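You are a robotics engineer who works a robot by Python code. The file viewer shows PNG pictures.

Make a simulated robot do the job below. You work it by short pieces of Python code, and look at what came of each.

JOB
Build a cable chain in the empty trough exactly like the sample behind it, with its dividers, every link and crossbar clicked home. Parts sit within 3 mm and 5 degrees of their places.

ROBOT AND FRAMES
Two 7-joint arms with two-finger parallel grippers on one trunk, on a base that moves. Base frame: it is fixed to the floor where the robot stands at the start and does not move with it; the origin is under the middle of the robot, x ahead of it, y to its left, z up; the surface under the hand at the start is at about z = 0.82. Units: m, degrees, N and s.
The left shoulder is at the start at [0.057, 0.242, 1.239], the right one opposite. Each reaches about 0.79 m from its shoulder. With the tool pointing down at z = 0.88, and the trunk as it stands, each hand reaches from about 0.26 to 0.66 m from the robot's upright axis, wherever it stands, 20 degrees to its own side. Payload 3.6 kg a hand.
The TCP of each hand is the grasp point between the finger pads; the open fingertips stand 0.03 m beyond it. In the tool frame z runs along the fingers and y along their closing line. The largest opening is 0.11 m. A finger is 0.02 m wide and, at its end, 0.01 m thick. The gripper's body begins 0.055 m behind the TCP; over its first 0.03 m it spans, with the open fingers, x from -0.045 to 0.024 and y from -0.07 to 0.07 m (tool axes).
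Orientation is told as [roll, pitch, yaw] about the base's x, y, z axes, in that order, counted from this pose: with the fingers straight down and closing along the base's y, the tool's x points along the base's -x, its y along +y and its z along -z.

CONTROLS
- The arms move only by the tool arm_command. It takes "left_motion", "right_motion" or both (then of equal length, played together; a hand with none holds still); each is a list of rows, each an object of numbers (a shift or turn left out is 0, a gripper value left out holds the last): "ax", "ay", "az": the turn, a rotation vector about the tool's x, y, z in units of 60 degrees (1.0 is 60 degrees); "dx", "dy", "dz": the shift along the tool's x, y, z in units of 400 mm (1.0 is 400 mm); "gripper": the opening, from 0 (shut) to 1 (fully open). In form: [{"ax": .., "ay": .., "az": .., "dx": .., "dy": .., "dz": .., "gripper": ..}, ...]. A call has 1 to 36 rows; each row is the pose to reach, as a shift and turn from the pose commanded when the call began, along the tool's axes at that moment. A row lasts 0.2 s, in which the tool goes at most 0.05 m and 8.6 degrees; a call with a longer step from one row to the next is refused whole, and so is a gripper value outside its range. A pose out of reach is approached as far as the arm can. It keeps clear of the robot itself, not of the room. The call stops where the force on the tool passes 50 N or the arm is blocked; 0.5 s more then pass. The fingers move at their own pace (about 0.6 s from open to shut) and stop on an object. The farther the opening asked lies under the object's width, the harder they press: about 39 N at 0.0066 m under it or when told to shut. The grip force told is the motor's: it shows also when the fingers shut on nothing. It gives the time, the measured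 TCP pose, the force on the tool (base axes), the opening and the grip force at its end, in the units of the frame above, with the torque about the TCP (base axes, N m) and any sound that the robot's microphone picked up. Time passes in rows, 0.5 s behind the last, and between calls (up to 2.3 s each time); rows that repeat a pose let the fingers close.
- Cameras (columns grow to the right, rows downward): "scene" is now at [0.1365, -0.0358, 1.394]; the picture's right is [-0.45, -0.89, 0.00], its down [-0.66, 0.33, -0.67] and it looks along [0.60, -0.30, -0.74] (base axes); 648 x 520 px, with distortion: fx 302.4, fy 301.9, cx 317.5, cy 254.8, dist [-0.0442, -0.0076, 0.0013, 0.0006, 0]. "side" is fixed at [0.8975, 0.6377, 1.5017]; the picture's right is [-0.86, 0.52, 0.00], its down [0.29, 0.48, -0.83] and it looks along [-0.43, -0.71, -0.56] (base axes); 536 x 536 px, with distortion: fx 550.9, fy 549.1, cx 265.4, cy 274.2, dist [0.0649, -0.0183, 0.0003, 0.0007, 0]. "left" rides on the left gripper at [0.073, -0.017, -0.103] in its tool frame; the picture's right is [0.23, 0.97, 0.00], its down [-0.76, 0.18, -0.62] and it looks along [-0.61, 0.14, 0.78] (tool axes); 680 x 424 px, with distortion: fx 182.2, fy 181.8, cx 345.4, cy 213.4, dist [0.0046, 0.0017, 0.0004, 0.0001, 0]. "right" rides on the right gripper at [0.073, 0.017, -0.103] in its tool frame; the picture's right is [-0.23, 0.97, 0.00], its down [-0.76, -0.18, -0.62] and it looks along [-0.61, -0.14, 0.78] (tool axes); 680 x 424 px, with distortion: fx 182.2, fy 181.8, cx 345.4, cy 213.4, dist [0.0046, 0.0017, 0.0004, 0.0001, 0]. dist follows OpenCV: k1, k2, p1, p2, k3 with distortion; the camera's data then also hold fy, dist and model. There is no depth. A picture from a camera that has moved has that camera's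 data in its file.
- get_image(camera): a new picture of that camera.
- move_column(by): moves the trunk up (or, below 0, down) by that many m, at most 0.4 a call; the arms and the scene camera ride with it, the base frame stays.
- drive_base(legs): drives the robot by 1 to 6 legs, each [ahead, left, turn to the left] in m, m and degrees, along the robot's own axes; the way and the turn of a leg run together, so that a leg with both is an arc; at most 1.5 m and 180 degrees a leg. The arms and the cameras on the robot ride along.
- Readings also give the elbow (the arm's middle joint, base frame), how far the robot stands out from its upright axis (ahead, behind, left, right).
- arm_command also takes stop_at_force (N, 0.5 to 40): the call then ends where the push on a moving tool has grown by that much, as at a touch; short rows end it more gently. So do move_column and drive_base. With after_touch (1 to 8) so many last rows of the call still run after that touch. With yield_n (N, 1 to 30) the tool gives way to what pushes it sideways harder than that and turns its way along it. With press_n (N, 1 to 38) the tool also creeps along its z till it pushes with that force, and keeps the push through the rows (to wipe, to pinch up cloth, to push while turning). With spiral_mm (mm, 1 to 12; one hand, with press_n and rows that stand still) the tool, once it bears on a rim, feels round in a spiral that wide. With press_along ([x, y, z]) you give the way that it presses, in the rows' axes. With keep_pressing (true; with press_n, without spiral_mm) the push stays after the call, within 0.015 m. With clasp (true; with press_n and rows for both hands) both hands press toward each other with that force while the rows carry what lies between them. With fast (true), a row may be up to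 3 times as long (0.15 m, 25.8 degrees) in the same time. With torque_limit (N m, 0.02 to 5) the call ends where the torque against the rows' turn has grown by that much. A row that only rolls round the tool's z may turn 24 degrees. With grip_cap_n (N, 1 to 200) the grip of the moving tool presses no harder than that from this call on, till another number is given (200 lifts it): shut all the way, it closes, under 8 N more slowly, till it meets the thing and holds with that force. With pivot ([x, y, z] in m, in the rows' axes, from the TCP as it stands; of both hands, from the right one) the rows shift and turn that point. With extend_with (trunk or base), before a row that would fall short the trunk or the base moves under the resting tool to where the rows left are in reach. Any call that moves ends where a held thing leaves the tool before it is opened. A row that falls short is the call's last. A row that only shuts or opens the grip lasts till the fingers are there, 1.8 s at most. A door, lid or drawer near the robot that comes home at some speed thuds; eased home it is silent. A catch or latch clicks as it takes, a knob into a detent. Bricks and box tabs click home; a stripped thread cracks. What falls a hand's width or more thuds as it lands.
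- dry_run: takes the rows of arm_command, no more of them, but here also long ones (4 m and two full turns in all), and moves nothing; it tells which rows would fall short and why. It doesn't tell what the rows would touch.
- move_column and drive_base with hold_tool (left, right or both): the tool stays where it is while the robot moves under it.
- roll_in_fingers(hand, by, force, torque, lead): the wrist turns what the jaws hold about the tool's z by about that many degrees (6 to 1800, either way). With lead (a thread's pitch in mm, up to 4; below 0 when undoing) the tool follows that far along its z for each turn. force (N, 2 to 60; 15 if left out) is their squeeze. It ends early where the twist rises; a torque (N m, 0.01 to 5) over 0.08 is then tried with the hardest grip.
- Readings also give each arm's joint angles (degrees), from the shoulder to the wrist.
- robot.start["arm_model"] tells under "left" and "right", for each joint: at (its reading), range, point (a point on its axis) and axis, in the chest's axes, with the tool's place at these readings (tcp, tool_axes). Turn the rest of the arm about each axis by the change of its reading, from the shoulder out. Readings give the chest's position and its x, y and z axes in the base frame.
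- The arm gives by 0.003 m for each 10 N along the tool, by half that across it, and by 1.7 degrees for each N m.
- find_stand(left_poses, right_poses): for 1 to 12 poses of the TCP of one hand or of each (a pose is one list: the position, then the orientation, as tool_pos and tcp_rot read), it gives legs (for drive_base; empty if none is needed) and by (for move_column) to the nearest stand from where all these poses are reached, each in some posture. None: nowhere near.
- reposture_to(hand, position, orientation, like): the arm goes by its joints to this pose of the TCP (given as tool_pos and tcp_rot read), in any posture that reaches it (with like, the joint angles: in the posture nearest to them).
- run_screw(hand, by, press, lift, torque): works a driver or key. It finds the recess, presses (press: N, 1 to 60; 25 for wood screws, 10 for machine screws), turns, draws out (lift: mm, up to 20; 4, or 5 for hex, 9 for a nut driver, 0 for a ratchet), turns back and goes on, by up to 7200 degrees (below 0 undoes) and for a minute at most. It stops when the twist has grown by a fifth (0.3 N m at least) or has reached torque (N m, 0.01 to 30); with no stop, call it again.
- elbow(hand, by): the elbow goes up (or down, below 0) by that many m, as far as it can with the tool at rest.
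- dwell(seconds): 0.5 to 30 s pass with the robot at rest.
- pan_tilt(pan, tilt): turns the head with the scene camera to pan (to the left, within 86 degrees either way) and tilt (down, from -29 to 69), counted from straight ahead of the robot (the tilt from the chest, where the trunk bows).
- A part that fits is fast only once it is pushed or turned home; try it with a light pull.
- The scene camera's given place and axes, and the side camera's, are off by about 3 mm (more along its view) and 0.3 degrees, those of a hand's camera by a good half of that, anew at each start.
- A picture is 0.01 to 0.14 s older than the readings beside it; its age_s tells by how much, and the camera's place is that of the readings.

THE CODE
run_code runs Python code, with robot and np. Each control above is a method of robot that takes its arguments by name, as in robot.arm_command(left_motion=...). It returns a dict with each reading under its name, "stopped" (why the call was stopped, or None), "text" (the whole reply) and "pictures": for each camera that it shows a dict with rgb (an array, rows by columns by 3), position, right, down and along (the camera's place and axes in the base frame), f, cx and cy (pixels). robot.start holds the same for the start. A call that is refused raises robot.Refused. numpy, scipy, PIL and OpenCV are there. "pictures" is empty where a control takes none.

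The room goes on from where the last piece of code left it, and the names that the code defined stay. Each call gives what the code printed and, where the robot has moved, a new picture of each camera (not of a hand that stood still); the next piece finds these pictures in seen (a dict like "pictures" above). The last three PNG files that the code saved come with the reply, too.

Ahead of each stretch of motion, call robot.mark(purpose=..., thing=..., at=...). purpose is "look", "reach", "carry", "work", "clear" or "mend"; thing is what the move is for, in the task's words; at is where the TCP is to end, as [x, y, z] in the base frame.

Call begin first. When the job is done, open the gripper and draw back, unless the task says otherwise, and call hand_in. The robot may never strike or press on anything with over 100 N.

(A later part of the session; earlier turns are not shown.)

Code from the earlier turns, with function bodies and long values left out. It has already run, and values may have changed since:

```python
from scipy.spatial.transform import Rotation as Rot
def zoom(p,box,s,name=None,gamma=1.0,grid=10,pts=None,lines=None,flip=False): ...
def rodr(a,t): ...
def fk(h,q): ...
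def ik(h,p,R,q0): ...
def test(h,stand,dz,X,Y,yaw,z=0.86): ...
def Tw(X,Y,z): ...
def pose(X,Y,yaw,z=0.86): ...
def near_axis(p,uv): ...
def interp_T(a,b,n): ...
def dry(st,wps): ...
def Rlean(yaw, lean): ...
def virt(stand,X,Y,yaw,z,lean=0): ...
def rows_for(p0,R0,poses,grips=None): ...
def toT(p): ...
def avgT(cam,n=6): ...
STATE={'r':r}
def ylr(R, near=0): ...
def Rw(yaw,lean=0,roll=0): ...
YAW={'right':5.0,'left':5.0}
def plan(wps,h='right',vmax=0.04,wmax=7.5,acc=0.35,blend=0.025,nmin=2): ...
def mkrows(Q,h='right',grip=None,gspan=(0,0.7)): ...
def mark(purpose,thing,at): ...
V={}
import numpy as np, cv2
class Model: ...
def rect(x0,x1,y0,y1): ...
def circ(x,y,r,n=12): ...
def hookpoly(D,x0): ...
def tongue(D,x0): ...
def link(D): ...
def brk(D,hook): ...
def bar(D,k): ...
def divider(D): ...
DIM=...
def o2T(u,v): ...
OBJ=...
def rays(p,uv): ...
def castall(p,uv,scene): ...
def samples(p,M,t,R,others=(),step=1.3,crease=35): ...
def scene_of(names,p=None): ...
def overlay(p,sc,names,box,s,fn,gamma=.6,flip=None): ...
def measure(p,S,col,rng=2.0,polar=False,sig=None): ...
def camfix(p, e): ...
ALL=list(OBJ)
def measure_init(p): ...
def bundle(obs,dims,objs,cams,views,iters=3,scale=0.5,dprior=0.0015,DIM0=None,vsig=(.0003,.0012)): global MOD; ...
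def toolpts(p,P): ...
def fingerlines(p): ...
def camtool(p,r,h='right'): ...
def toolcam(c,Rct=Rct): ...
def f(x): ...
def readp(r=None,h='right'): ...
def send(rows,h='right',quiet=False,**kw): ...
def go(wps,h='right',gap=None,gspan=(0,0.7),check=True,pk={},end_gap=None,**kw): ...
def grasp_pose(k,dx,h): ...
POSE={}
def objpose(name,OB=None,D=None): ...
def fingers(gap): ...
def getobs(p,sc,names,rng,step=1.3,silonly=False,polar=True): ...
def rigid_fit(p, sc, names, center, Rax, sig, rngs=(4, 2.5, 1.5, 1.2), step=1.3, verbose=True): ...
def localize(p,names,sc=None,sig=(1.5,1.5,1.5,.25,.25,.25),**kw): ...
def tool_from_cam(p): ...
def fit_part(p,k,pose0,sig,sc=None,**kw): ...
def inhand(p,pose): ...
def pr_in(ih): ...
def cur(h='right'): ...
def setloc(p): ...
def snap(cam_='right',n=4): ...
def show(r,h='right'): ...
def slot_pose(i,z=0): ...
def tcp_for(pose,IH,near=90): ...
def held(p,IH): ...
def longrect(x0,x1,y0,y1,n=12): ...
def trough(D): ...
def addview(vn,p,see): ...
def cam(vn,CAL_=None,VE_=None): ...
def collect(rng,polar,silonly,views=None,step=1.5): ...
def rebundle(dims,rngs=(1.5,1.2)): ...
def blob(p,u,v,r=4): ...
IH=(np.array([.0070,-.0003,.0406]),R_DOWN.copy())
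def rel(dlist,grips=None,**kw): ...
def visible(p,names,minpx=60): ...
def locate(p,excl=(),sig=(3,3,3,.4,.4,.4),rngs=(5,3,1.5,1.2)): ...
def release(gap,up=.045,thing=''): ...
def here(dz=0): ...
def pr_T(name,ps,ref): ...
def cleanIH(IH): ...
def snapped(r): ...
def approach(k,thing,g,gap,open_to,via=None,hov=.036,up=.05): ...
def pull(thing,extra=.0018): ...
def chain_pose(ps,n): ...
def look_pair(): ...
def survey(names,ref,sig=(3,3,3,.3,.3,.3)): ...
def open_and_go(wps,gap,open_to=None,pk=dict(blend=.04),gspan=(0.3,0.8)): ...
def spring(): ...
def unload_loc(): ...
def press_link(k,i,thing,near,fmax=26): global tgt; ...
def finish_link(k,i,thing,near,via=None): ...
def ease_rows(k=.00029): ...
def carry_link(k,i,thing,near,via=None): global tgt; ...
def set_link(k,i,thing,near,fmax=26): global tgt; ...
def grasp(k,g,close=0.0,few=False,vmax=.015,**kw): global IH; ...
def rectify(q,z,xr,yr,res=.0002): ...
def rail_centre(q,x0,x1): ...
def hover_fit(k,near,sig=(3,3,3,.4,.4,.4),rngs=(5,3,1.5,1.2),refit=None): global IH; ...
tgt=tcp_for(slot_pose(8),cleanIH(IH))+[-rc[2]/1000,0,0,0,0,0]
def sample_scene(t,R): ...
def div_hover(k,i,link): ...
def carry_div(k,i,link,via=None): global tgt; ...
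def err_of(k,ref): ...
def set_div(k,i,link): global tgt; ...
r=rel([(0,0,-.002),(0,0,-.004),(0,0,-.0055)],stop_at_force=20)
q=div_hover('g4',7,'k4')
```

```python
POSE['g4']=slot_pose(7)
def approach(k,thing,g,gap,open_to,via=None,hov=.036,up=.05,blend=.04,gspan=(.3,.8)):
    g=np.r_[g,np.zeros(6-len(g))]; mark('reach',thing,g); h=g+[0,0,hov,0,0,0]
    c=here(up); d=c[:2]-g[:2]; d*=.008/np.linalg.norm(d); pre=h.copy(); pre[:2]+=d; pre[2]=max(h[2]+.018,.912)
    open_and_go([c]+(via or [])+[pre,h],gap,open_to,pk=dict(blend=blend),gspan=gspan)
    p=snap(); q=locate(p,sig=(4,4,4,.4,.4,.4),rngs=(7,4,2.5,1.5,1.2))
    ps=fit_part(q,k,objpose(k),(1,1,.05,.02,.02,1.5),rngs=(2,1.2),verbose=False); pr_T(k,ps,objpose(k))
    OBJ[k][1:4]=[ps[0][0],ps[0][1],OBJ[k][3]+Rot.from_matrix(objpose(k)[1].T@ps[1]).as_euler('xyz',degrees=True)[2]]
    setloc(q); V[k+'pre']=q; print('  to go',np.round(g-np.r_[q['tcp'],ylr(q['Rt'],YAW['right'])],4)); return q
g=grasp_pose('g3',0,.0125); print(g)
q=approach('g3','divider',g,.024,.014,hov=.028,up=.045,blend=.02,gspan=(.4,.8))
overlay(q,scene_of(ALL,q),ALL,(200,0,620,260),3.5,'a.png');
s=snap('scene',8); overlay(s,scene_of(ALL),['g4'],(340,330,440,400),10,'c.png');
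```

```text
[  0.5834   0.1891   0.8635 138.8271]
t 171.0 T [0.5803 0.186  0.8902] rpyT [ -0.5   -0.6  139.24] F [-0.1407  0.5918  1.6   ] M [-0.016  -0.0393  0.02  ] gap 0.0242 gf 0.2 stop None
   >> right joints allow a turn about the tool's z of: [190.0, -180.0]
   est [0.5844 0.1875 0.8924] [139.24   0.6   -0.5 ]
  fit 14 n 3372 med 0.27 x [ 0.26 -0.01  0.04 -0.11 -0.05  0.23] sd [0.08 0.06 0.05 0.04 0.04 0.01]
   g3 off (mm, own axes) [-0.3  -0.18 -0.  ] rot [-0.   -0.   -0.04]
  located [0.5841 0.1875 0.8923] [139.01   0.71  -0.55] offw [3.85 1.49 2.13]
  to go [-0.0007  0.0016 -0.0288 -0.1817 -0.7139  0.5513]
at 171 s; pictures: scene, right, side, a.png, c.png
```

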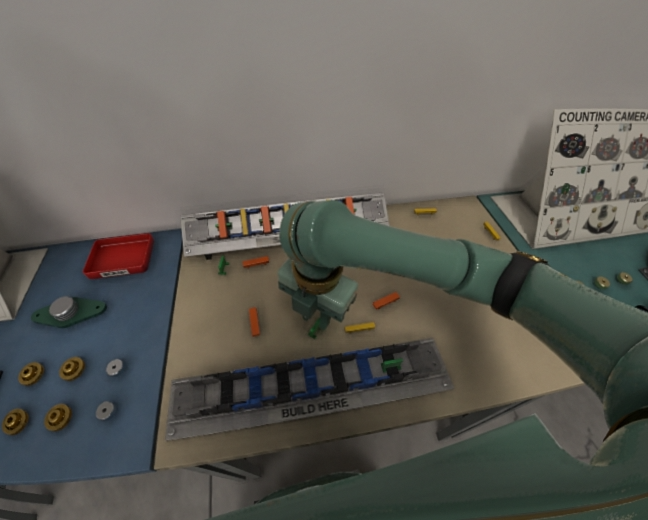

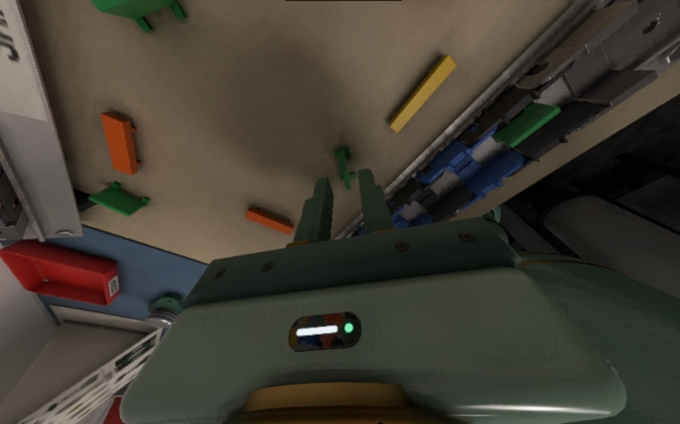

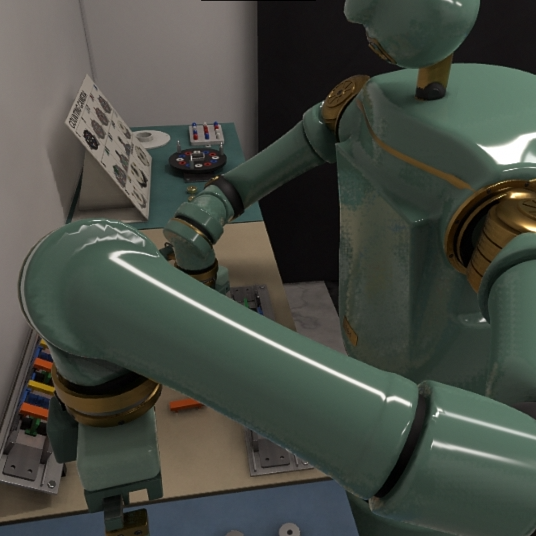

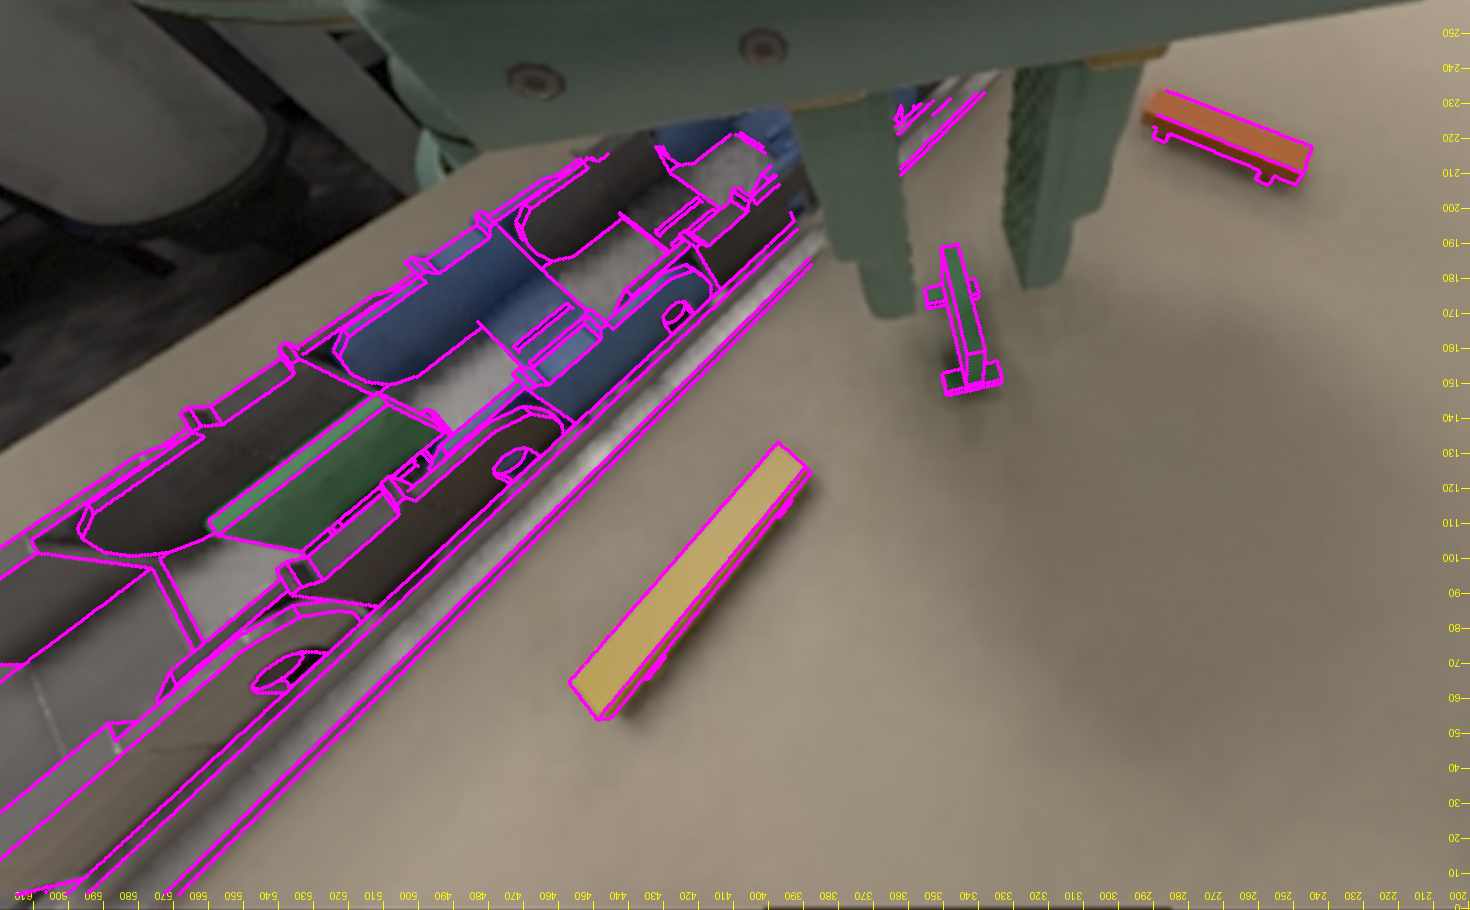

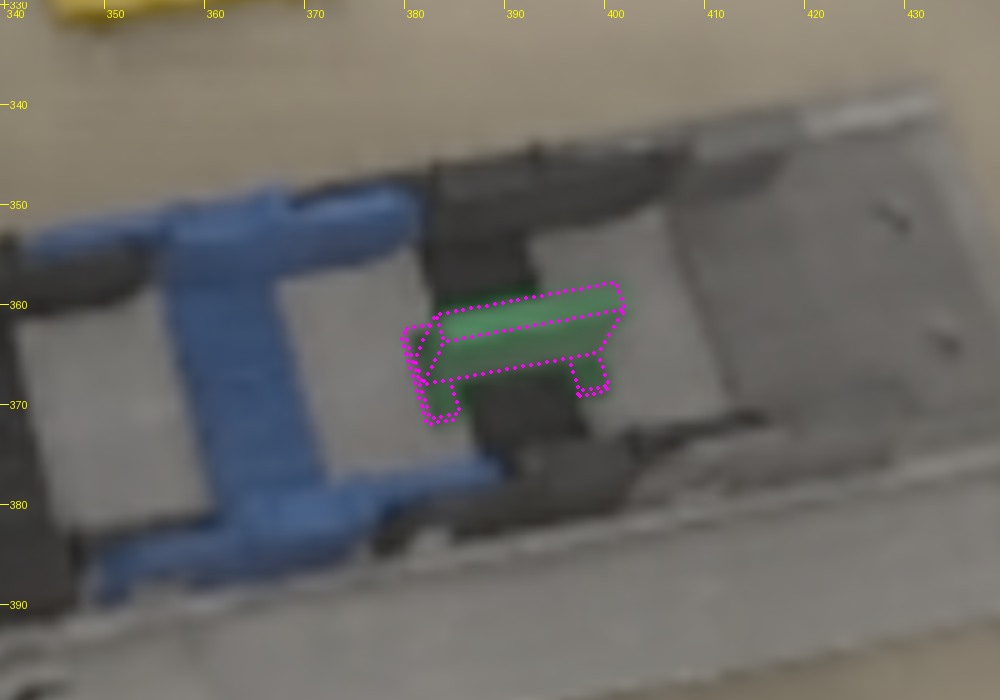

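```python
import inspect
print(cur())
print(OBJ)
print(POSE)
print(DIM)
```

```text
(array([0.5841, 0.1875, 0.8923]), array([[ 0.7548, -0.656 , -0.0031],
       [-0.6559, -0.7547,  0.0154],
       [-0.0125, -0.0096, -0.9999]]))
{'k1': ['link', np.float64(0.7373074873756411), np.float64(0.0970804451756684), np.float64(7.055795574101763)], 'k2': ['link', np.float64(0.745303225962124), np.float64(-0.06781120327672592), np.float64(96.8674570165962)], 'k3': ['link', np.float64(0.7658947432014356), np.float64(-0.1807409928526809), np.float64(199.2355360296389)], 'k4': ['link', np.float64(0.5083271057067943), np.float64(-0.2307335304029067), np.float64(-68.40836579087086)], 'b1': ['link', np.float64(0.6644227209129062), np.float64(0.19703194556343082), np.float64(99.8657781204875)], 'b2': ['link', np.float64(0.5281758659898085), np.float64(-0.09199643266451688), np.float64(116.6012278261379)], 'b3': ['link', np.float64(0.6415294736041557), np.float64(-0.24051318972761251), np.float64(99.27768344750359)], 'end': ['end', np.float64(0.6324050301952308), np.float64(-0.05848699608055884), np.float64(82.06953147292637)], 'g1': ['div', np.float64(0.7578654914623744), np.float64(0.36261009781984316), np.float64(-11.809956676539183)], 'g2': ['div', np.float64(0.7434072693618133), np.float64(0.17512806970700356), np.float64(49.91470284041685)], 'g3': ['div', np.float64(0.5837674071942492), np.float64(0.18902609924147262), np.float64(138.78626093449216)], 'g4': ['div', np.float64(0.8228330967317294), np.float64(-0.06820481864065873), np.float64(126.01074782555678)], 'o1': ['obar', np.float64(0.7584662499785466), np.float64(0.2920711694151277), np.float64(5.726468437816814)], 'o2': ['obar', np.float64(0.6155280640665937), np.float64(0.30061808882478225), np.float64(94.46122125225033)], 'o3':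 ['obar', np.float64(0.6191683308572532), np.float64(0.042663124720598), np.float64(17.301707134599845)], 'o4': ['obar', np.float64(0.732785274035815), np.float64(0.024450515913299505), np.float64(82.61253483637071)], 'y1': ['ybar', np.float64(0.5716730965075654), np.float64(0.10876105525405433), np.float64(-0.08714810835861958)], 'y2': ['ybar', np.float64(0.8557860495942021), np.float64(-0.13707701964047958), np.float64(-6.5534918648786435)], 'y3': ['ybar', np.float64(0.7633956421286677), np.float64(-0.2706209679654813), np.float64(92.9659843547628)], 'fix': ['fix', np.float64(0.49343654758734046), np.float64(0.39593669348427335), 90.18], 'trough': ['trough', 0.494, 0.395, 90]}
{'k1': (array([0.4936, 0.3499, 0.8247]), array([[-0.0031, -1.    ,  0.    ],
       [ 1.    , -0.0031,  0.    ],
       [ 0.    ,  0.    ,  1.    ]])), 'b1': (array([0.4937, 0.3039, 0.8247]), array([[-0.0031, -1.    ,  0.    ],
       [ 1.    , -0.0031,  0.    ],
       [ 0.    ,  0.    ,  1.    ]])), 'k2': (array([0.4939, 0.2579, 0.8247]), array([[-0.0031, -1.    ,  0.    ],
       [ 1.    , -0.0031,  0.    ],
       [ 0.    ,  0.    ,  1.    ]])), 'b2': (array([0.494 , 0.2119, 0.8247]), array([[-0.0031, -1.    ,  0.    ],
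       [ 1.    , -0.0031,  0.    ],
       [ 0.    ,  0.    ,  1.    ]])), 'k3': (array([0.4942, 0.1659, 0.8247]), array([[-0.0031, -1.    ,  0.    ],
       [ 1.    , -0.0031,  0.    ],
       [ 0.    ,  0.    ,  1.    ]])), 'b3': (array([0.4943, 0.1199, 0.8247]), array([[-0.0031, -1.    ,  0.    ],
       [ 1.    , -0.0031,  0.    ],
       [ 0.    ,  0.    ,  1.    ]])), 'k4': (array([0.4944, 0.0739, 0.8247]), array([[-0.0031, -1.    ,  0.    ],
       [ 1.    , -0.0031,  0.    ],
       [ 0.    ,  0.    ,  1.    ]])), 'end': (array([0.4946, 0.0279, 0.8247]), array([[-0.0031, -1.    ,  0.    ],
       [ 1.    , -0.0031,  0.    ],
       [ 0.    ,  0.    ,  1.    ]])), 'g4': (array([0.4944, 0.0739, 0.8247]), array([[-0.0031, -1.    ,  0.    ],
       [ 1.    , -0.0031,  0.    ],
       [ 0.    ,  0.    ,  1.    ]]))}
{'P': 0.046, 'wi': np.float64(0.021130514478129747), 'wt': np.float64(0.02420381512392946), 'wh': np.float64(0.024854603886933526), 'wo': np.float64(0.027880171774225547), 'wp': np.float64(0.027429368553898898), 'm': np.float64(0.00988017692921675), 'Hp': np.float64(0.025388535963911434), 'Hs': np.float64(0.02536927405731072), 'Hl': np.float64(0.02839084264133929), 'l1': 0.0083, 'l2': 0.0068, 'zp': np.float64(0.012465230167113216), 'rp': np.float64(0.003449100873079053), 'slot': np.float64(0.003735431121811639), 'sch': np.float64(0.0019112358226548631), 'hb': np.float64(0.0004424414096316423), 'xh': np.float64(0.03445093157800109), 'he': np.float64(0.0021843777108850656), 'h1x': np.float64(0.0017504886481050092), 'h1z': np.float64(0.003844883230274556), 'h2x': np.float64(0.007843545753731045), 'xt': np.float64(0.03419178700485381), 'te': np.float64(0.0028102970742841554), 't1x': np.float64(0.001753403932915876), 't1z': np.float64(0.003763968787863456), 't2x':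 np.float64(0.006406927818478388), 'fx': np.float64(0.009914708419348179), 'fh': np.float64(0.003165769625678949), 'rx': 0.008, 'r0': 0.0028, 'r1': 0.0048, 'rh': 0.0045, 'ex0': np.float64(0.009811165259755871), 'ex1': np.float64(0.010119582348127735), 'ex2': np.float64(0.010239267734527935), 'eL': np.float64(0.039110588561627815), 'ew': np.float64(0.021003889750419547), 'eH': np.float64(0.02534042309682348), 'efh': np.float64(0.003327371222678393), 'fx0': np.float64(0.009972983538175759), 'fx1': np.float64(0.009933871922959121), 'fx2': np.float64(0.010093597129957181), 'fL': np.float64(0.03922901298245075), 'ow': np.float64(0.006772777636001666), 'yw': np.float64(0.0046933522701849174), 'ot': np.float64(0.005885144957781042), 'yt': np.float64(0.003739638081996344), 'bl': np.float64(0.027725096110087583), 'b0': np.float64(0.005901519811448245), 'b1': np.float64(0.012009870299998745), 'bt0': np.float64(0.016395635005981443), 'bt1': np.float64(0.020945322237224798), 'dl': np.float64(0.015685932925751836), 'd0': np.float64(0.00393481000699987), 'd1': np.float64(0.02457977220761591), 'dt': np.float64(0.002292138863978483), 'df0': np.float64(0.0106255436989556), 'df1': np.float64(0.01587937858523969), 'dfw': np.float64(0.00778200441465079), 'dfh': np.float64(0.003009648167063995), 'TL': np.float64(0.4161215077620566), 'T0': np.float64(0.048103883528551244), 'Tf': np.float64(0.03797574892432726), 'Tn': np.float64(0.054152809465370745), 'Th': np.float64(0.003680951886580374), 'RL': np.float64(0.41177724551320843), 'R0': np.float64(0.042881026897180756), 'Ri': 0.0289, 'Ro': 0.0316, 'Rh': 0.0072, 'ZT': np.float64(0.821044238845092)}
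at 171 s; pictures: none, as the robot has not moved
```

```python
q=grasp('g3',grasp_pose('g3',0,.0125),vmax=.008)
print(STATE['r']['right_finger_gap'])
```

```text
t 172.9 T [0.5793 0.189  0.86  ] rpyT [  0.2    0.3  138.74] F [ 0.1019 -0.4996  1.2   ] M [-0.0082 -0.0577  0.    ] gap 0.0035 gf 38.9 stop None
   >> right joints allow a turn about the tool's z of: [180.0, -170.0]
   est [0.5831 0.1904 0.8621] [138.74  -0.3    0.2 ]
  fit 10 n 3000 med 0.28 x [ 0.05  0.12 -0.89 -0.08  0.07  0.16] sd [0.06 0.06 0.04 0.04 0.04 0.02]
  located [0.5831 0.1903 0.863 ] [138.58  -0.3    0.09] offw [3.8  1.37 3.03]
  fit ['g3'] n 89 med 0.29 x [ 0.2  -0.01 -0.   -0.03  0.    0.  ] sd [0.38 0.29 0.4  0.48 0.49 0.49]
  in hand (mm) [ 0.95 -0.31 41.99] rot [-0.03 -0.3   0.  ]
0.0035
at 173 s; pictures: scene, right, side
```

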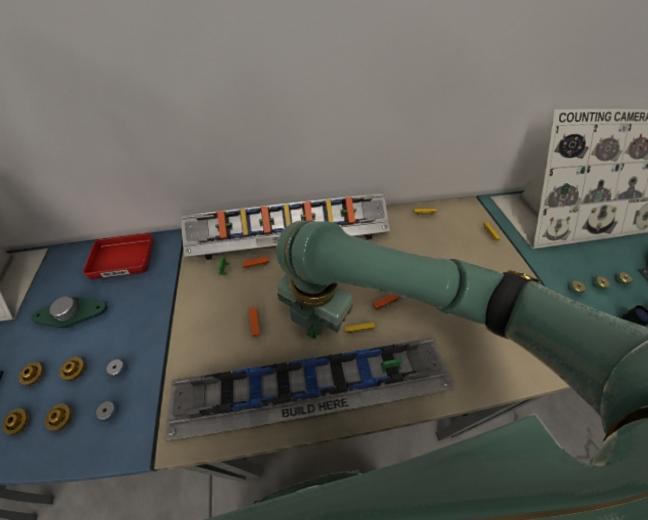

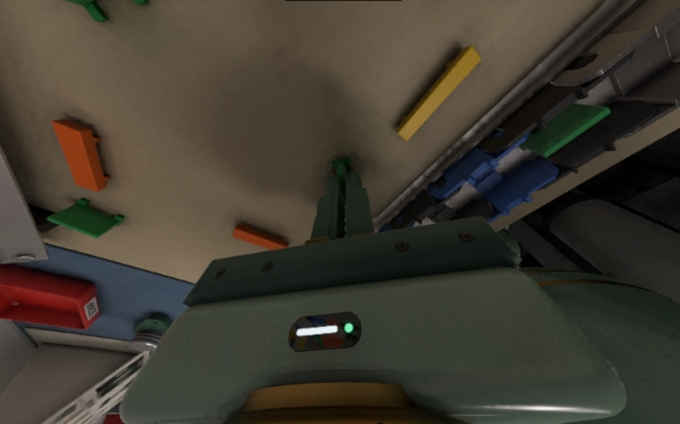

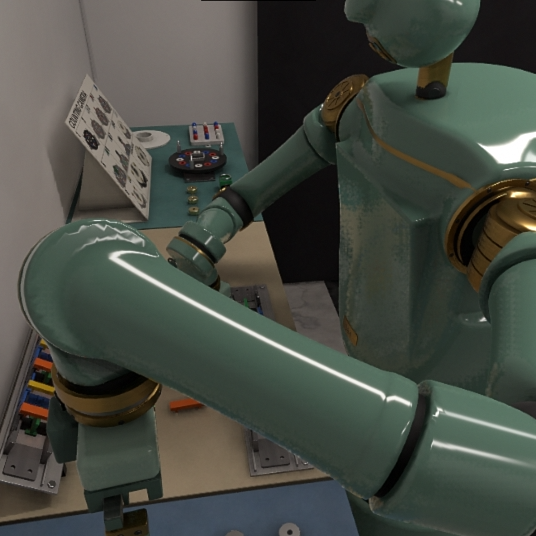

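```python
q=carry_div('g3',5,'k3')
```

```text
t 175.5 T [0.4906 0.1665 0.8759] rpyT [ 0.2   0.   90.54] F [ 0.1164 -0.2765  0.4   ] M [ 0.0131 -0.0053  0.02  ] gap 0.0035 gf 38.9 stop None
   >> right joints allow a turn about the tool's z of: [120.0, -240.0]
   est [0.4944 0.1679 0.8789] [90.54 -0.    0.2 ]
  in hand (mm) [ 1.09 -0.23 41.99] rot [ 0.03 -0.32  0.  ]
  fit 9 n 2503 med 0.23 x [ 0.4  -0.73  0.56 -0.13 -0.02  0.03] sd [0.04 0.07 0.14 0.07 0.04 0.02]
  near shift [-0.16  0.04  0.06]
  located [0.4939 0.1686 0.8784] [90.51  0.13  0.22] offw [3.29 2.13 2.51]
   g3 off (mm, own axes) [ 1.83  0.06 11.69] rot [ 0.18 -0.44  0.33]
at 176 s; pictures: scene, right, side
```

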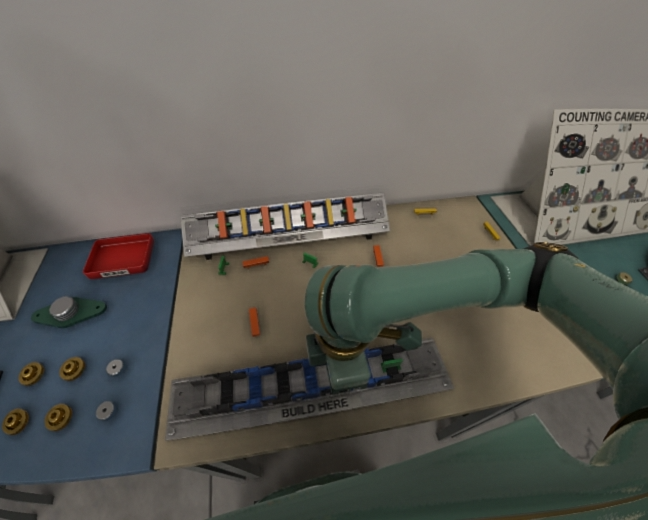

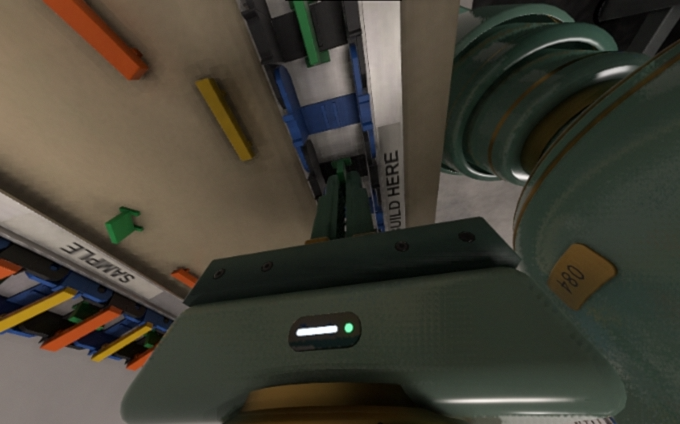

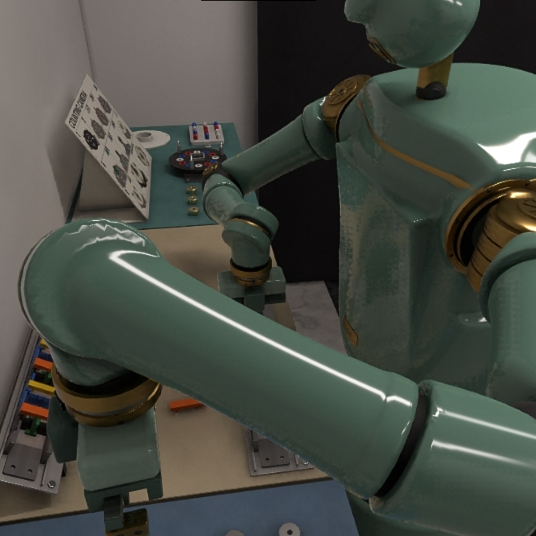

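```python
q=set_div('g3',5,'k3')
```

```text
t 176.7 T [0.49   0.1637 0.8704] rpyT [-0.4   0.1  90.14] F [ 0.2619 -0.1067 -0.4   ] M [ 0.0024 -0.0315  0.03  ] gap 0.0035 gf 38.7 stop None
   >> right joints allow a turn about the tool's z of: [120.0, -240.0]
   est [0.4933 0.1658 0.8729] [90.14 -0.1  -0.4 ]
  in hand (mm) [ 0.99 -0.27 41.99] rot [-0.02 -0.33  0.02]
  fit 9 n 2577 med 0.25 x [-0.03  0.71  0.73 -0.1  -0.15  0.12] sd [0.04 0.06 0.14 0.06 0.04 0.02]
  near shift [-0.17  0.11  0.11]
  located [0.4932 0.1652 0.8723] [90.01  0.   -0.25] offw [3.19 1.49 1.86]
   g3 off (mm, own axes) [-1.67  0.51  5.54] rot [-0.28 -0.31 -0.16]
t 178.4 T [0.4913 0.1659 0.8672] rpyT [-0.3   0.1  90.34] F [ 1.2855 -0.2182  0.8   ] M [-0.0131  0.0053  0.03  ] gap 0.0035 gf 39.4 stop stopped in row 6 (right hand): the force on the tool changed by as much as was asked; the commanded pose now lies on the row's line, as far along as the tool got
   >> right joints allow a turn about the tool's z of: [120.0, -240.0] | stopped in row 6 (right hand): the force on the tool changed by as much as was asked; the commanded pose now lies on the row's line, as far along as the tool got
   est [0.4945 0.1674 0.8691] [90.34 -0.1  -0.3 ]
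  in hand (mm) [ 0.99 -0.28 41.99] rot [-0.   -0.33  0.02]
  fit 9 n 2401 med 0.25 x [-0.27  0.9  -1.08 -0.1  -0.04  0.28] sd [0.04 0.06 0.14 0.06 0.04 0.02]
  near shift [-0.16  0.03  0.08]
  located [0.4947 0.1665 0.8702] [90.06 -0.   -0.26] offw [3.35 0.62 2.99]
   g3 off (mm, own axes) [-0.36 -1.01  3.47] rot [-0.29 -0.3  -0.11]
at 178 s; pictures: scene, right, side
```

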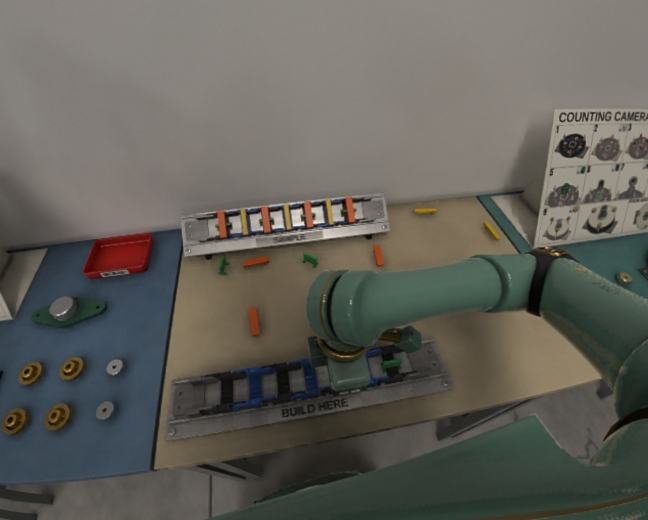

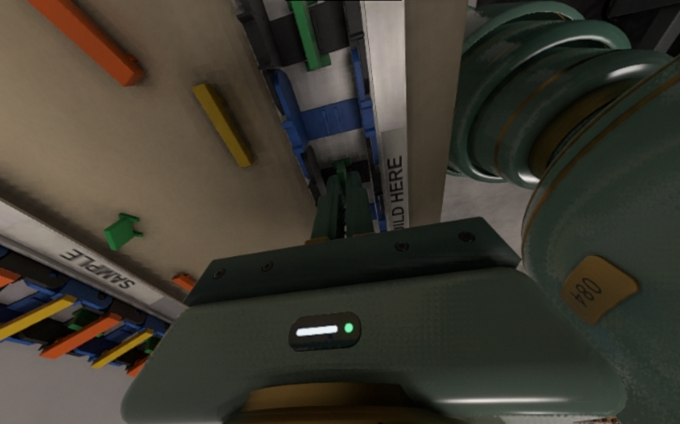

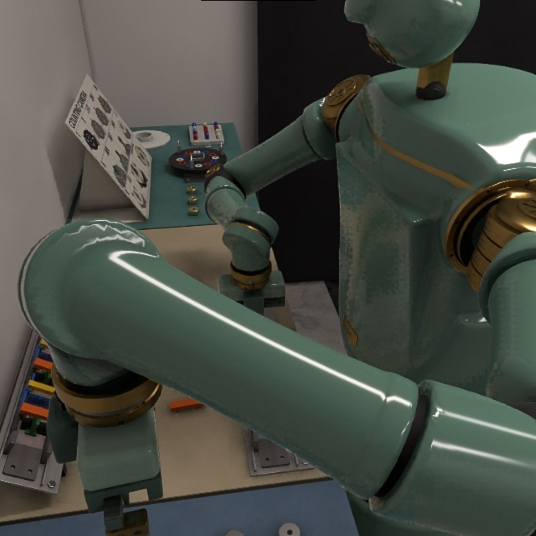

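```python
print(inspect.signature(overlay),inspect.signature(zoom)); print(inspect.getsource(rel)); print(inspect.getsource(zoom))
overlay(q,scene_of(ALL,q),['g3','k3','b3','g4','k4'],(270,0,410,220),6,'a.png')
```

```text
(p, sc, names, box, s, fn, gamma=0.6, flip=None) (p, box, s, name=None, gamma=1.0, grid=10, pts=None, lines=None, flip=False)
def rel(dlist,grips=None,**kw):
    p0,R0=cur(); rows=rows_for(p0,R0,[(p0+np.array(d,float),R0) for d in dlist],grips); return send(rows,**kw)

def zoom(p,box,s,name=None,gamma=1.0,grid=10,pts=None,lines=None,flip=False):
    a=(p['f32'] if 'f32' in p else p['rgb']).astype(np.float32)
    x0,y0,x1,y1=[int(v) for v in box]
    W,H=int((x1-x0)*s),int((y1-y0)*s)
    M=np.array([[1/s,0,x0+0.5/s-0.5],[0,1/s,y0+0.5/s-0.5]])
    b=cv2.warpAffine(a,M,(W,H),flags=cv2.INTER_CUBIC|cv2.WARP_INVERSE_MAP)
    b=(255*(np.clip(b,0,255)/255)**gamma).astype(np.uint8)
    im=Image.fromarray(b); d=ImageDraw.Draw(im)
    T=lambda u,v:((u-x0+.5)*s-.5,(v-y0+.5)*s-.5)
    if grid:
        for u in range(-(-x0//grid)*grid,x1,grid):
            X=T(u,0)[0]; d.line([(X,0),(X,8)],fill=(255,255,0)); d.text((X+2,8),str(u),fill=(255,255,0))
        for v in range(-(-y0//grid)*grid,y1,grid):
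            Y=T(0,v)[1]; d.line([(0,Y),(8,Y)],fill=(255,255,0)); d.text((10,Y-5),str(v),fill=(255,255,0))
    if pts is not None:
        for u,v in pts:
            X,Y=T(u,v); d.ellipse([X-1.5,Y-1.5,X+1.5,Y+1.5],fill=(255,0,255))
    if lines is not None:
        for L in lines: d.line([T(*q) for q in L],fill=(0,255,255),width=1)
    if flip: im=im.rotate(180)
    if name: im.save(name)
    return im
at 178 s; pictures: a.png
```

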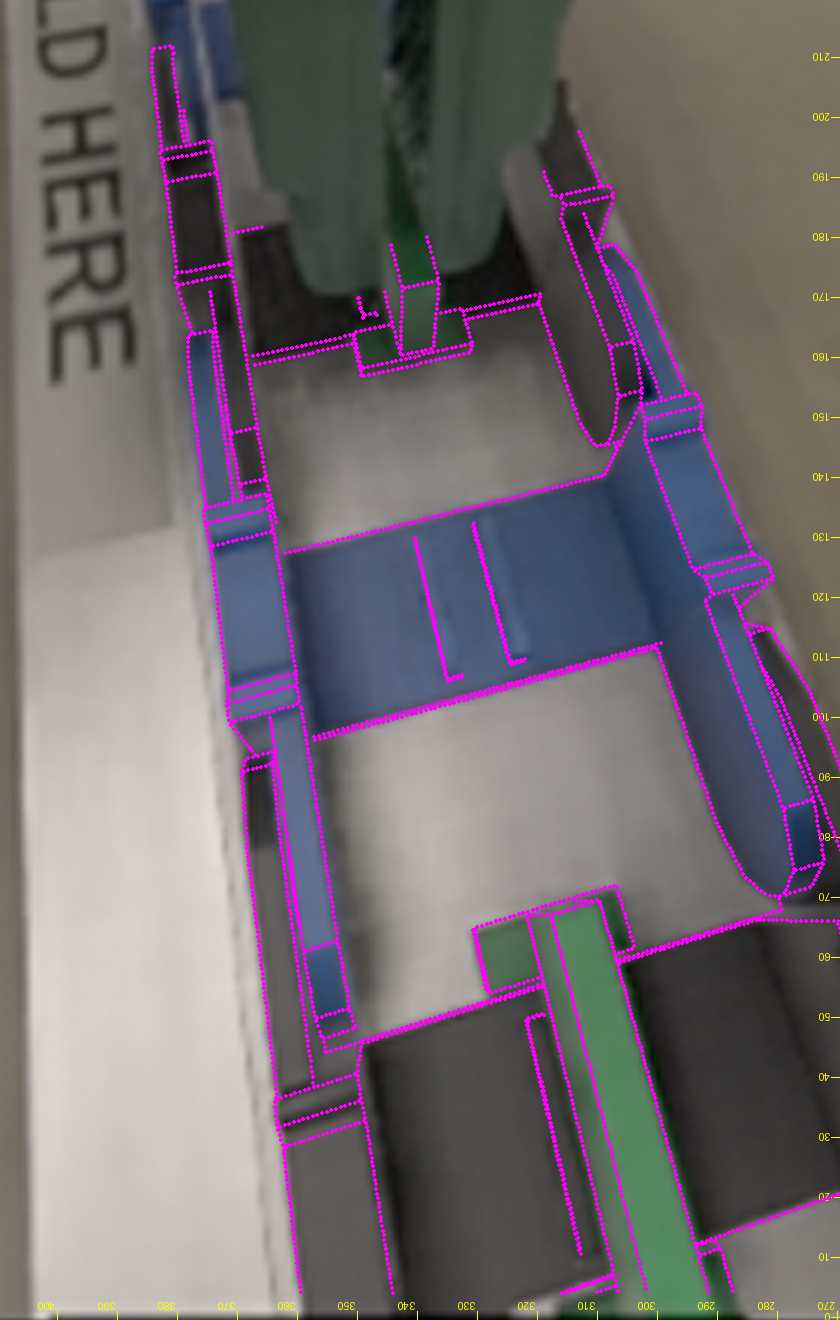

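```python
r=rel([(-.0009,.0006,0)]*5,press_n=6)
q=div_hover('g3',5,'k3')
```

```text
t 179.6 T [0.4902 0.1671 0.8656] rpyT [ 0.1   0.   90.24] F [0.873  1.0187 7.4   ] M [-0.0461 -0.0194 -0.03  ] gap 0.0035 gf 39.1 stop None
   >> right joints allow a turn about the tool's z of: [120.0, -230.0]
   est [0.4935 0.1677 0.8686] [90.24 -0.    0.1 ]
  in hand (mm) [ 1.01 -0.32 41.99] rot [-0.01 -0.34  0.02]
  fit 9 n 2544 med 0.24 x [-0.09  0.63  1.31 -0.03 -0.02  0.12] sd [0.04 0.06 0.14 0.06 0.04 0.02]
  near shift [-0.17  0.03  0.08]
  located [0.4935 0.1671 0.8673] [90.12  0.03  0.12] offw [3.32 0.01 1.74]
   g3 off (mm, own axes) [0.21 0.43 0.62] rot [ 0.08 -0.33 -0.06]
at 180 s; pictures: scene, side
```

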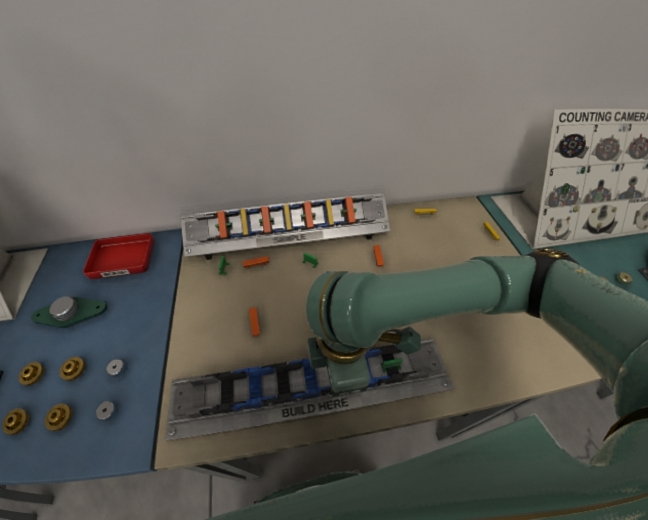

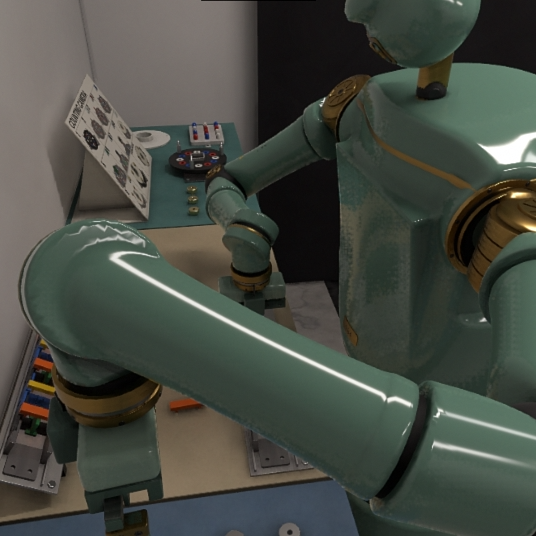

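```python
POSE['g3']=slot_pose(5)
q=approach('g2','divider',grasp_pose('g2',0,.0125),.024,.014,hov=.028,up=.045,blend=.02,gspan=(.4,.8))
```

```text
t 183.4 T [0.7419 0.1748 0.8904] rpyT [-0.2   0.2  50.04] F [ 0.4851 -0.1212  0.1   ] M [-0.0116  0.0276  0.01  ] gap 0.0236 gf 0.0 stop None
   >> right joints allow a turn about the tool's z of: [130.0, -220.0]
   est [0.7452 0.1748 0.8921] [50.04 -0.2  -0.2 ]
  fit 5 n 652 med 0.19 x [ 1.19 -2.2  -0.95  0.01 -0.11  0.21] sd [0.23 0.21 0.22 0.1  0.17 0.03]
   g2 off (mm, own axes) [ 0.01 -0.05  0.  ] rot [ 0.   -0.   -0.03]
  located [0.7441 0.177  0.8931] [49.83 -0.28 -0.12] offw [2.13 2.22 2.69]
  to go [-0.0007 -0.0019 -0.0295  0.0832  0.2756  0.1224]
at 183 s; pictures: scene, right, side
```

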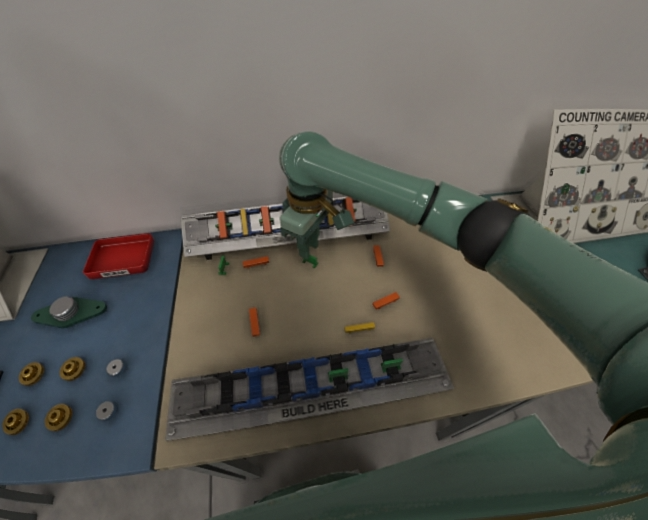

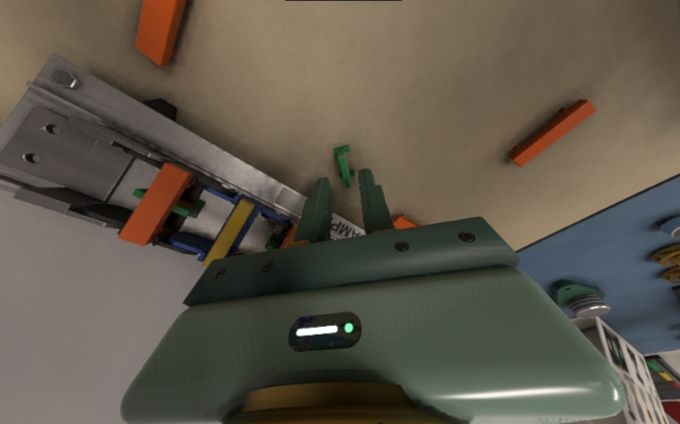

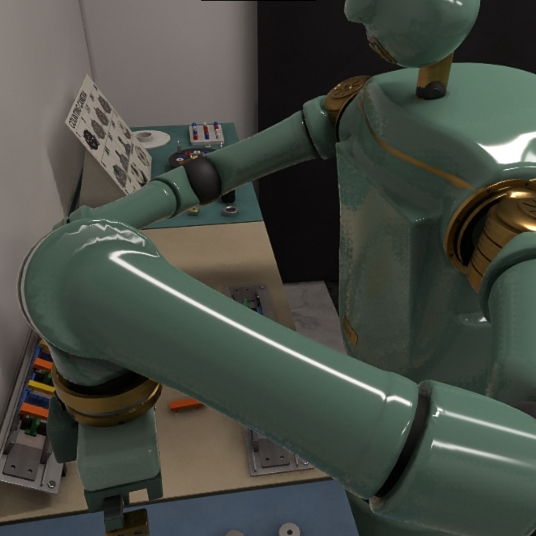

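```python
q=grasp('g2',grasp_pose('g2',0,.0125),vmax=.008,stop_at_force=12) if False else grasp('g2',grasp_pose('g2',0,.0125),vmax=.008)
overlay(q,scene_of(ALL,q),['g2'],(300,130,390,220),8,'a.png')
```

```text
t 185.5 T [0.7389 0.1715 0.8588] rpyT [ 0.2  -0.1  50.14] F [-0.7082  0.1358 -0.1   ] M [ 0.017  -0.0146  0.02  ] gap 0.0038 gf 38.9 stop None
   >> right joints allow a turn about the tool's z of: [130.0, -210.0]
   est [0.741  0.1737 0.8615] [50.14  0.1   0.2 ]
  fit ['o1', 'o2', 'o4'] n 417 med 0.17 x [-1.17 -0.81  0.29  0.01 -0.16 -0.25] sd [0.32 0.5  0.23 0.18 0.17 0.03]
  located [0.7422 0.1746 0.8612] [50.39 -0.01  0.31] offw [3.3  3.04 2.4 ]
  fit ['g2'] n 83 med 0.2 x [ 0.93  0.02  0.01 -0.02 -0.    0.02] sd [0.26 0.21 0.39 0.46 0.49 0.48]
  in hand (mm) [-2.18 -0.28 40.14] rot [-0.02 -0.02  0.02]
at 186 s; pictures: scene, right, side, a.png
```

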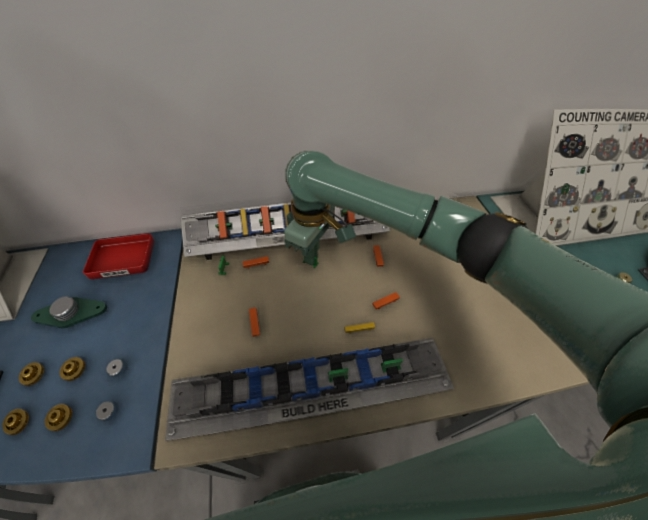

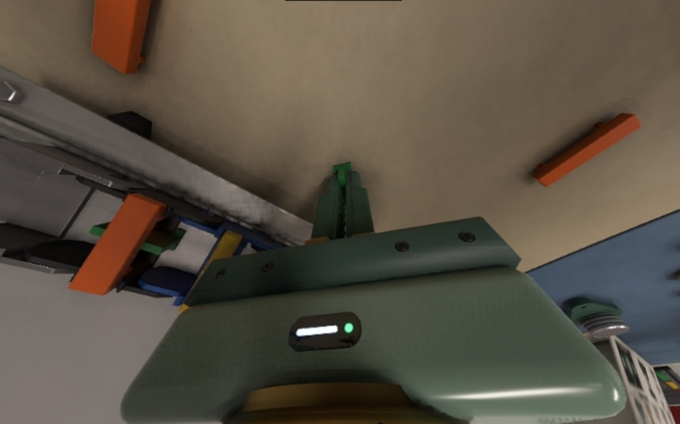

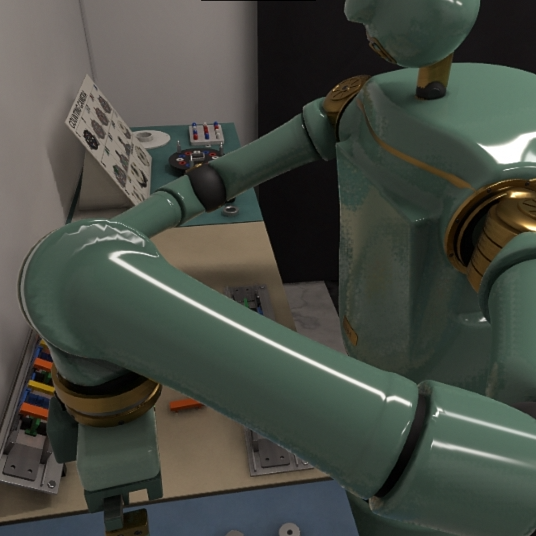

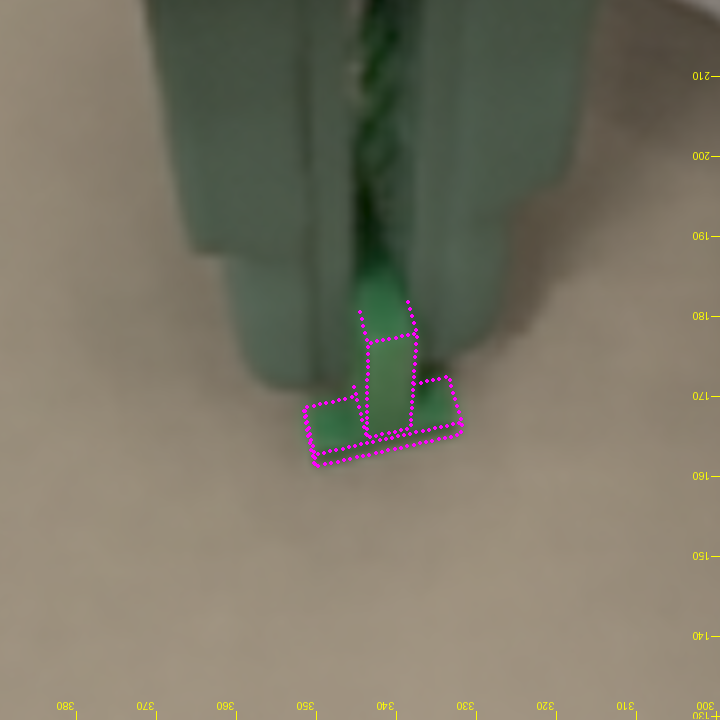

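```python
q=carry_div('g2',3,'k2')
```

```text
t 188.4 T [0.492  0.256  0.8727] rpyT [-0.4   0.   89.74] F [ 0.2765  0.1164 -0.4   ] M [-0.0092 -0.0039 -0.06  ] gap 0.0037 gf 39.0 stop None
   >> right joints allow a turn about the tool's z of: [110.0, -240.0]
   est [0.4953 0.2591 0.8751] [89.74 -0.   -0.4 ]
  in hand (mm) [-2.15 -0.18 40.14] rot [-0.02 -0.01  0.01]
  fit 8 n 2131 med 0.27 x [ 0.52  1.46  0.41 -0.   -0.02  0.06] sd [0.05 0.1  0.15 0.1  0.05 0.03]
  near shift [-0.01 -0.02  0.06]
  located [0.4948 0.2576 0.8747] [89.68  0.   -0.38] offw [2.77 1.56 2.03]
   g2 off (mm, own axes) [ 1.83 -1.46  9.87] rot [-0.4  -0.02 -0.48]
at 188 s; pictures: scene, right, side
```

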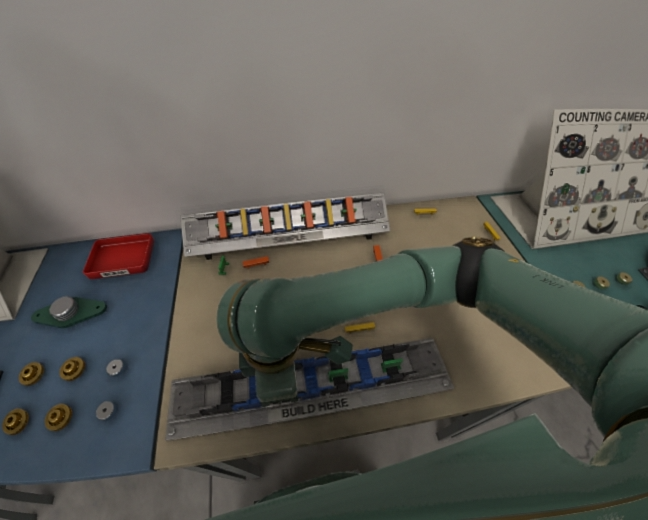

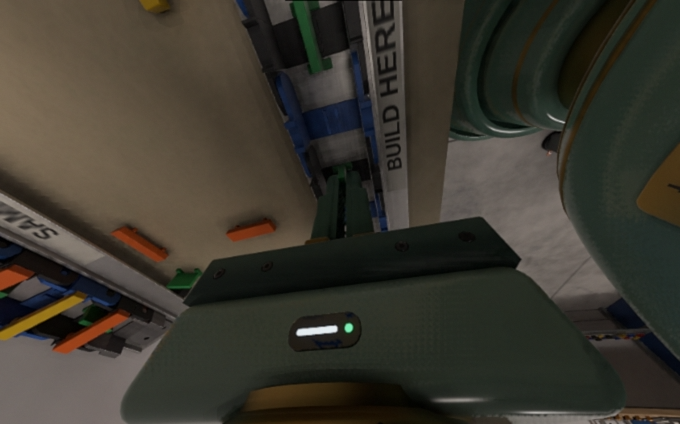

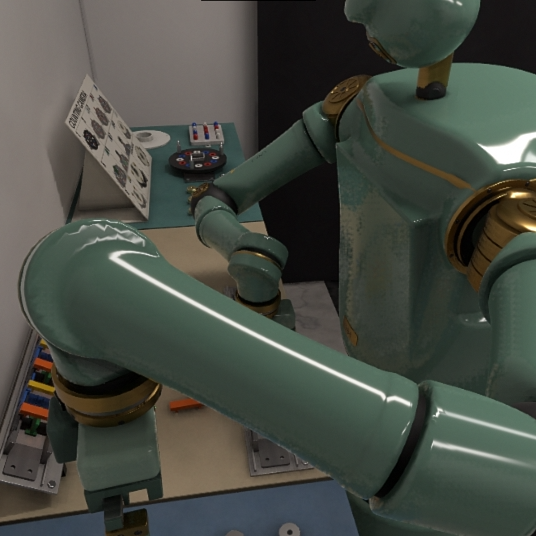

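```python
def set_div(k,i,link,gain=.75):
    global tgt
    tgt=tcp_for(slot_pose(i),cleanIH(IH)); mark('carry','divider',tgt)
    c=here(0); t1=tgt+[0,0,.0055,0,0,0]; t1[:2]=c[:2]+gain*(t1[:2]-c[:2])
    r=go([t1],pk=dict(vmax=.004,acc=.6),stop_at_force=4)
    q=div_hover(k,i,link); e=err_of(k,slot_pose(i))
    assert np.abs(e[:2]).max()<.002
    c=here(0); t2=tgt.copy(); t2[:2]=c[:2]+gain*(t2[:2]-c[:2]); t2[3:]=c[3:]
    z=e[2]; r=go([t2+[0,0,z-.0008,0,0,0],t2+[0,0,-.003,0,0,0]],pk=dict(vmax=.0015,blend=.0005,acc=.8),stop_at_force=6)
    q=div_hover(k,i,link); return q
print(here(0))
q=set_div('g2',3,'k2')
```

```text
[ 0.4948  0.2576  0.8747 89.6752  0.0018 -0.3798]
t 189.5 T [0.49   0.254  0.8675] rpyT [-0.3  -0.1  90.24] F [ 0.0583 -1.169   1.3   ] M [ 0.0184  0.0078 -0.01  ] gap 0.0037 gf 39.4 stop None
   >> right joints allow a turn about the tool's z of: [120.0, -240.0]
   est [0.4928 0.2556 0.8695] [90.24  0.1  -0.3 ]
  in hand (mm) [-2.18 -0.27 40.14] rot [-0.02 -0.02  0.02]
  fit 8 n 1909 med 0.29 x [-0.56 -0.44 -0.64  0.09 -0.01  0.09] sd [0.05 0.09 0.16 0.11 0.06 0.03]
  near shift [ 0.   -0.06  0.04]
  located [0.4934 0.256  0.8702] [90.15  0.01 -0.29] offw [3.33 1.96 2.69]
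   g2 off (mm, own axes) [0.23 0.04 5.33] rot [-0.31 -0.03 -0.  ]
t 191.2 T [0.4899 0.2535 0.8638] rpyT [-0.3  -0.2  90.24] F [-0.1115 -1.0235  1.6   ] M [-0.0223  0.0015 -0.01  ] gap 0.0037 gf 38.9 stop stopped in row 6 (right hand): the force on the tool changed by as much as was asked; the commanded pose now lies on the row's line, as far along as the tool got
   >> right joints allow a turn about the tool's z of: [120.0, -240.0] | stopped in row 6 (right hand): the force on the tool changed by as much as was asked; the commanded pose now lies on the row's line, as far along as the tool got
   est [0.4932 0.2555 0.8665] [90.24  0.2  -0.3 ]
  in hand (mm) [-2.2  -0.27 40.14] rot [-0.02 -0.02  0.02]
  fit 8 n 2158 med 0.27 x [0.27 0.29 0.39 0.13 0.   0.05] sd [0.05 0.08 0.14 0.1  0.05 0.03]
  near shift [ 0.   -0.01  0.02]
  located [0.493  0.2552 0.8661] [90.18  0.07 -0.3 ] offw [3.06 1.66 2.32]
   g2 off (mm, own axes) [-0.51  0.42  1.26] rot [-0.33 -0.09  0.03]
at 191 s; pictures: scene, right, side
```

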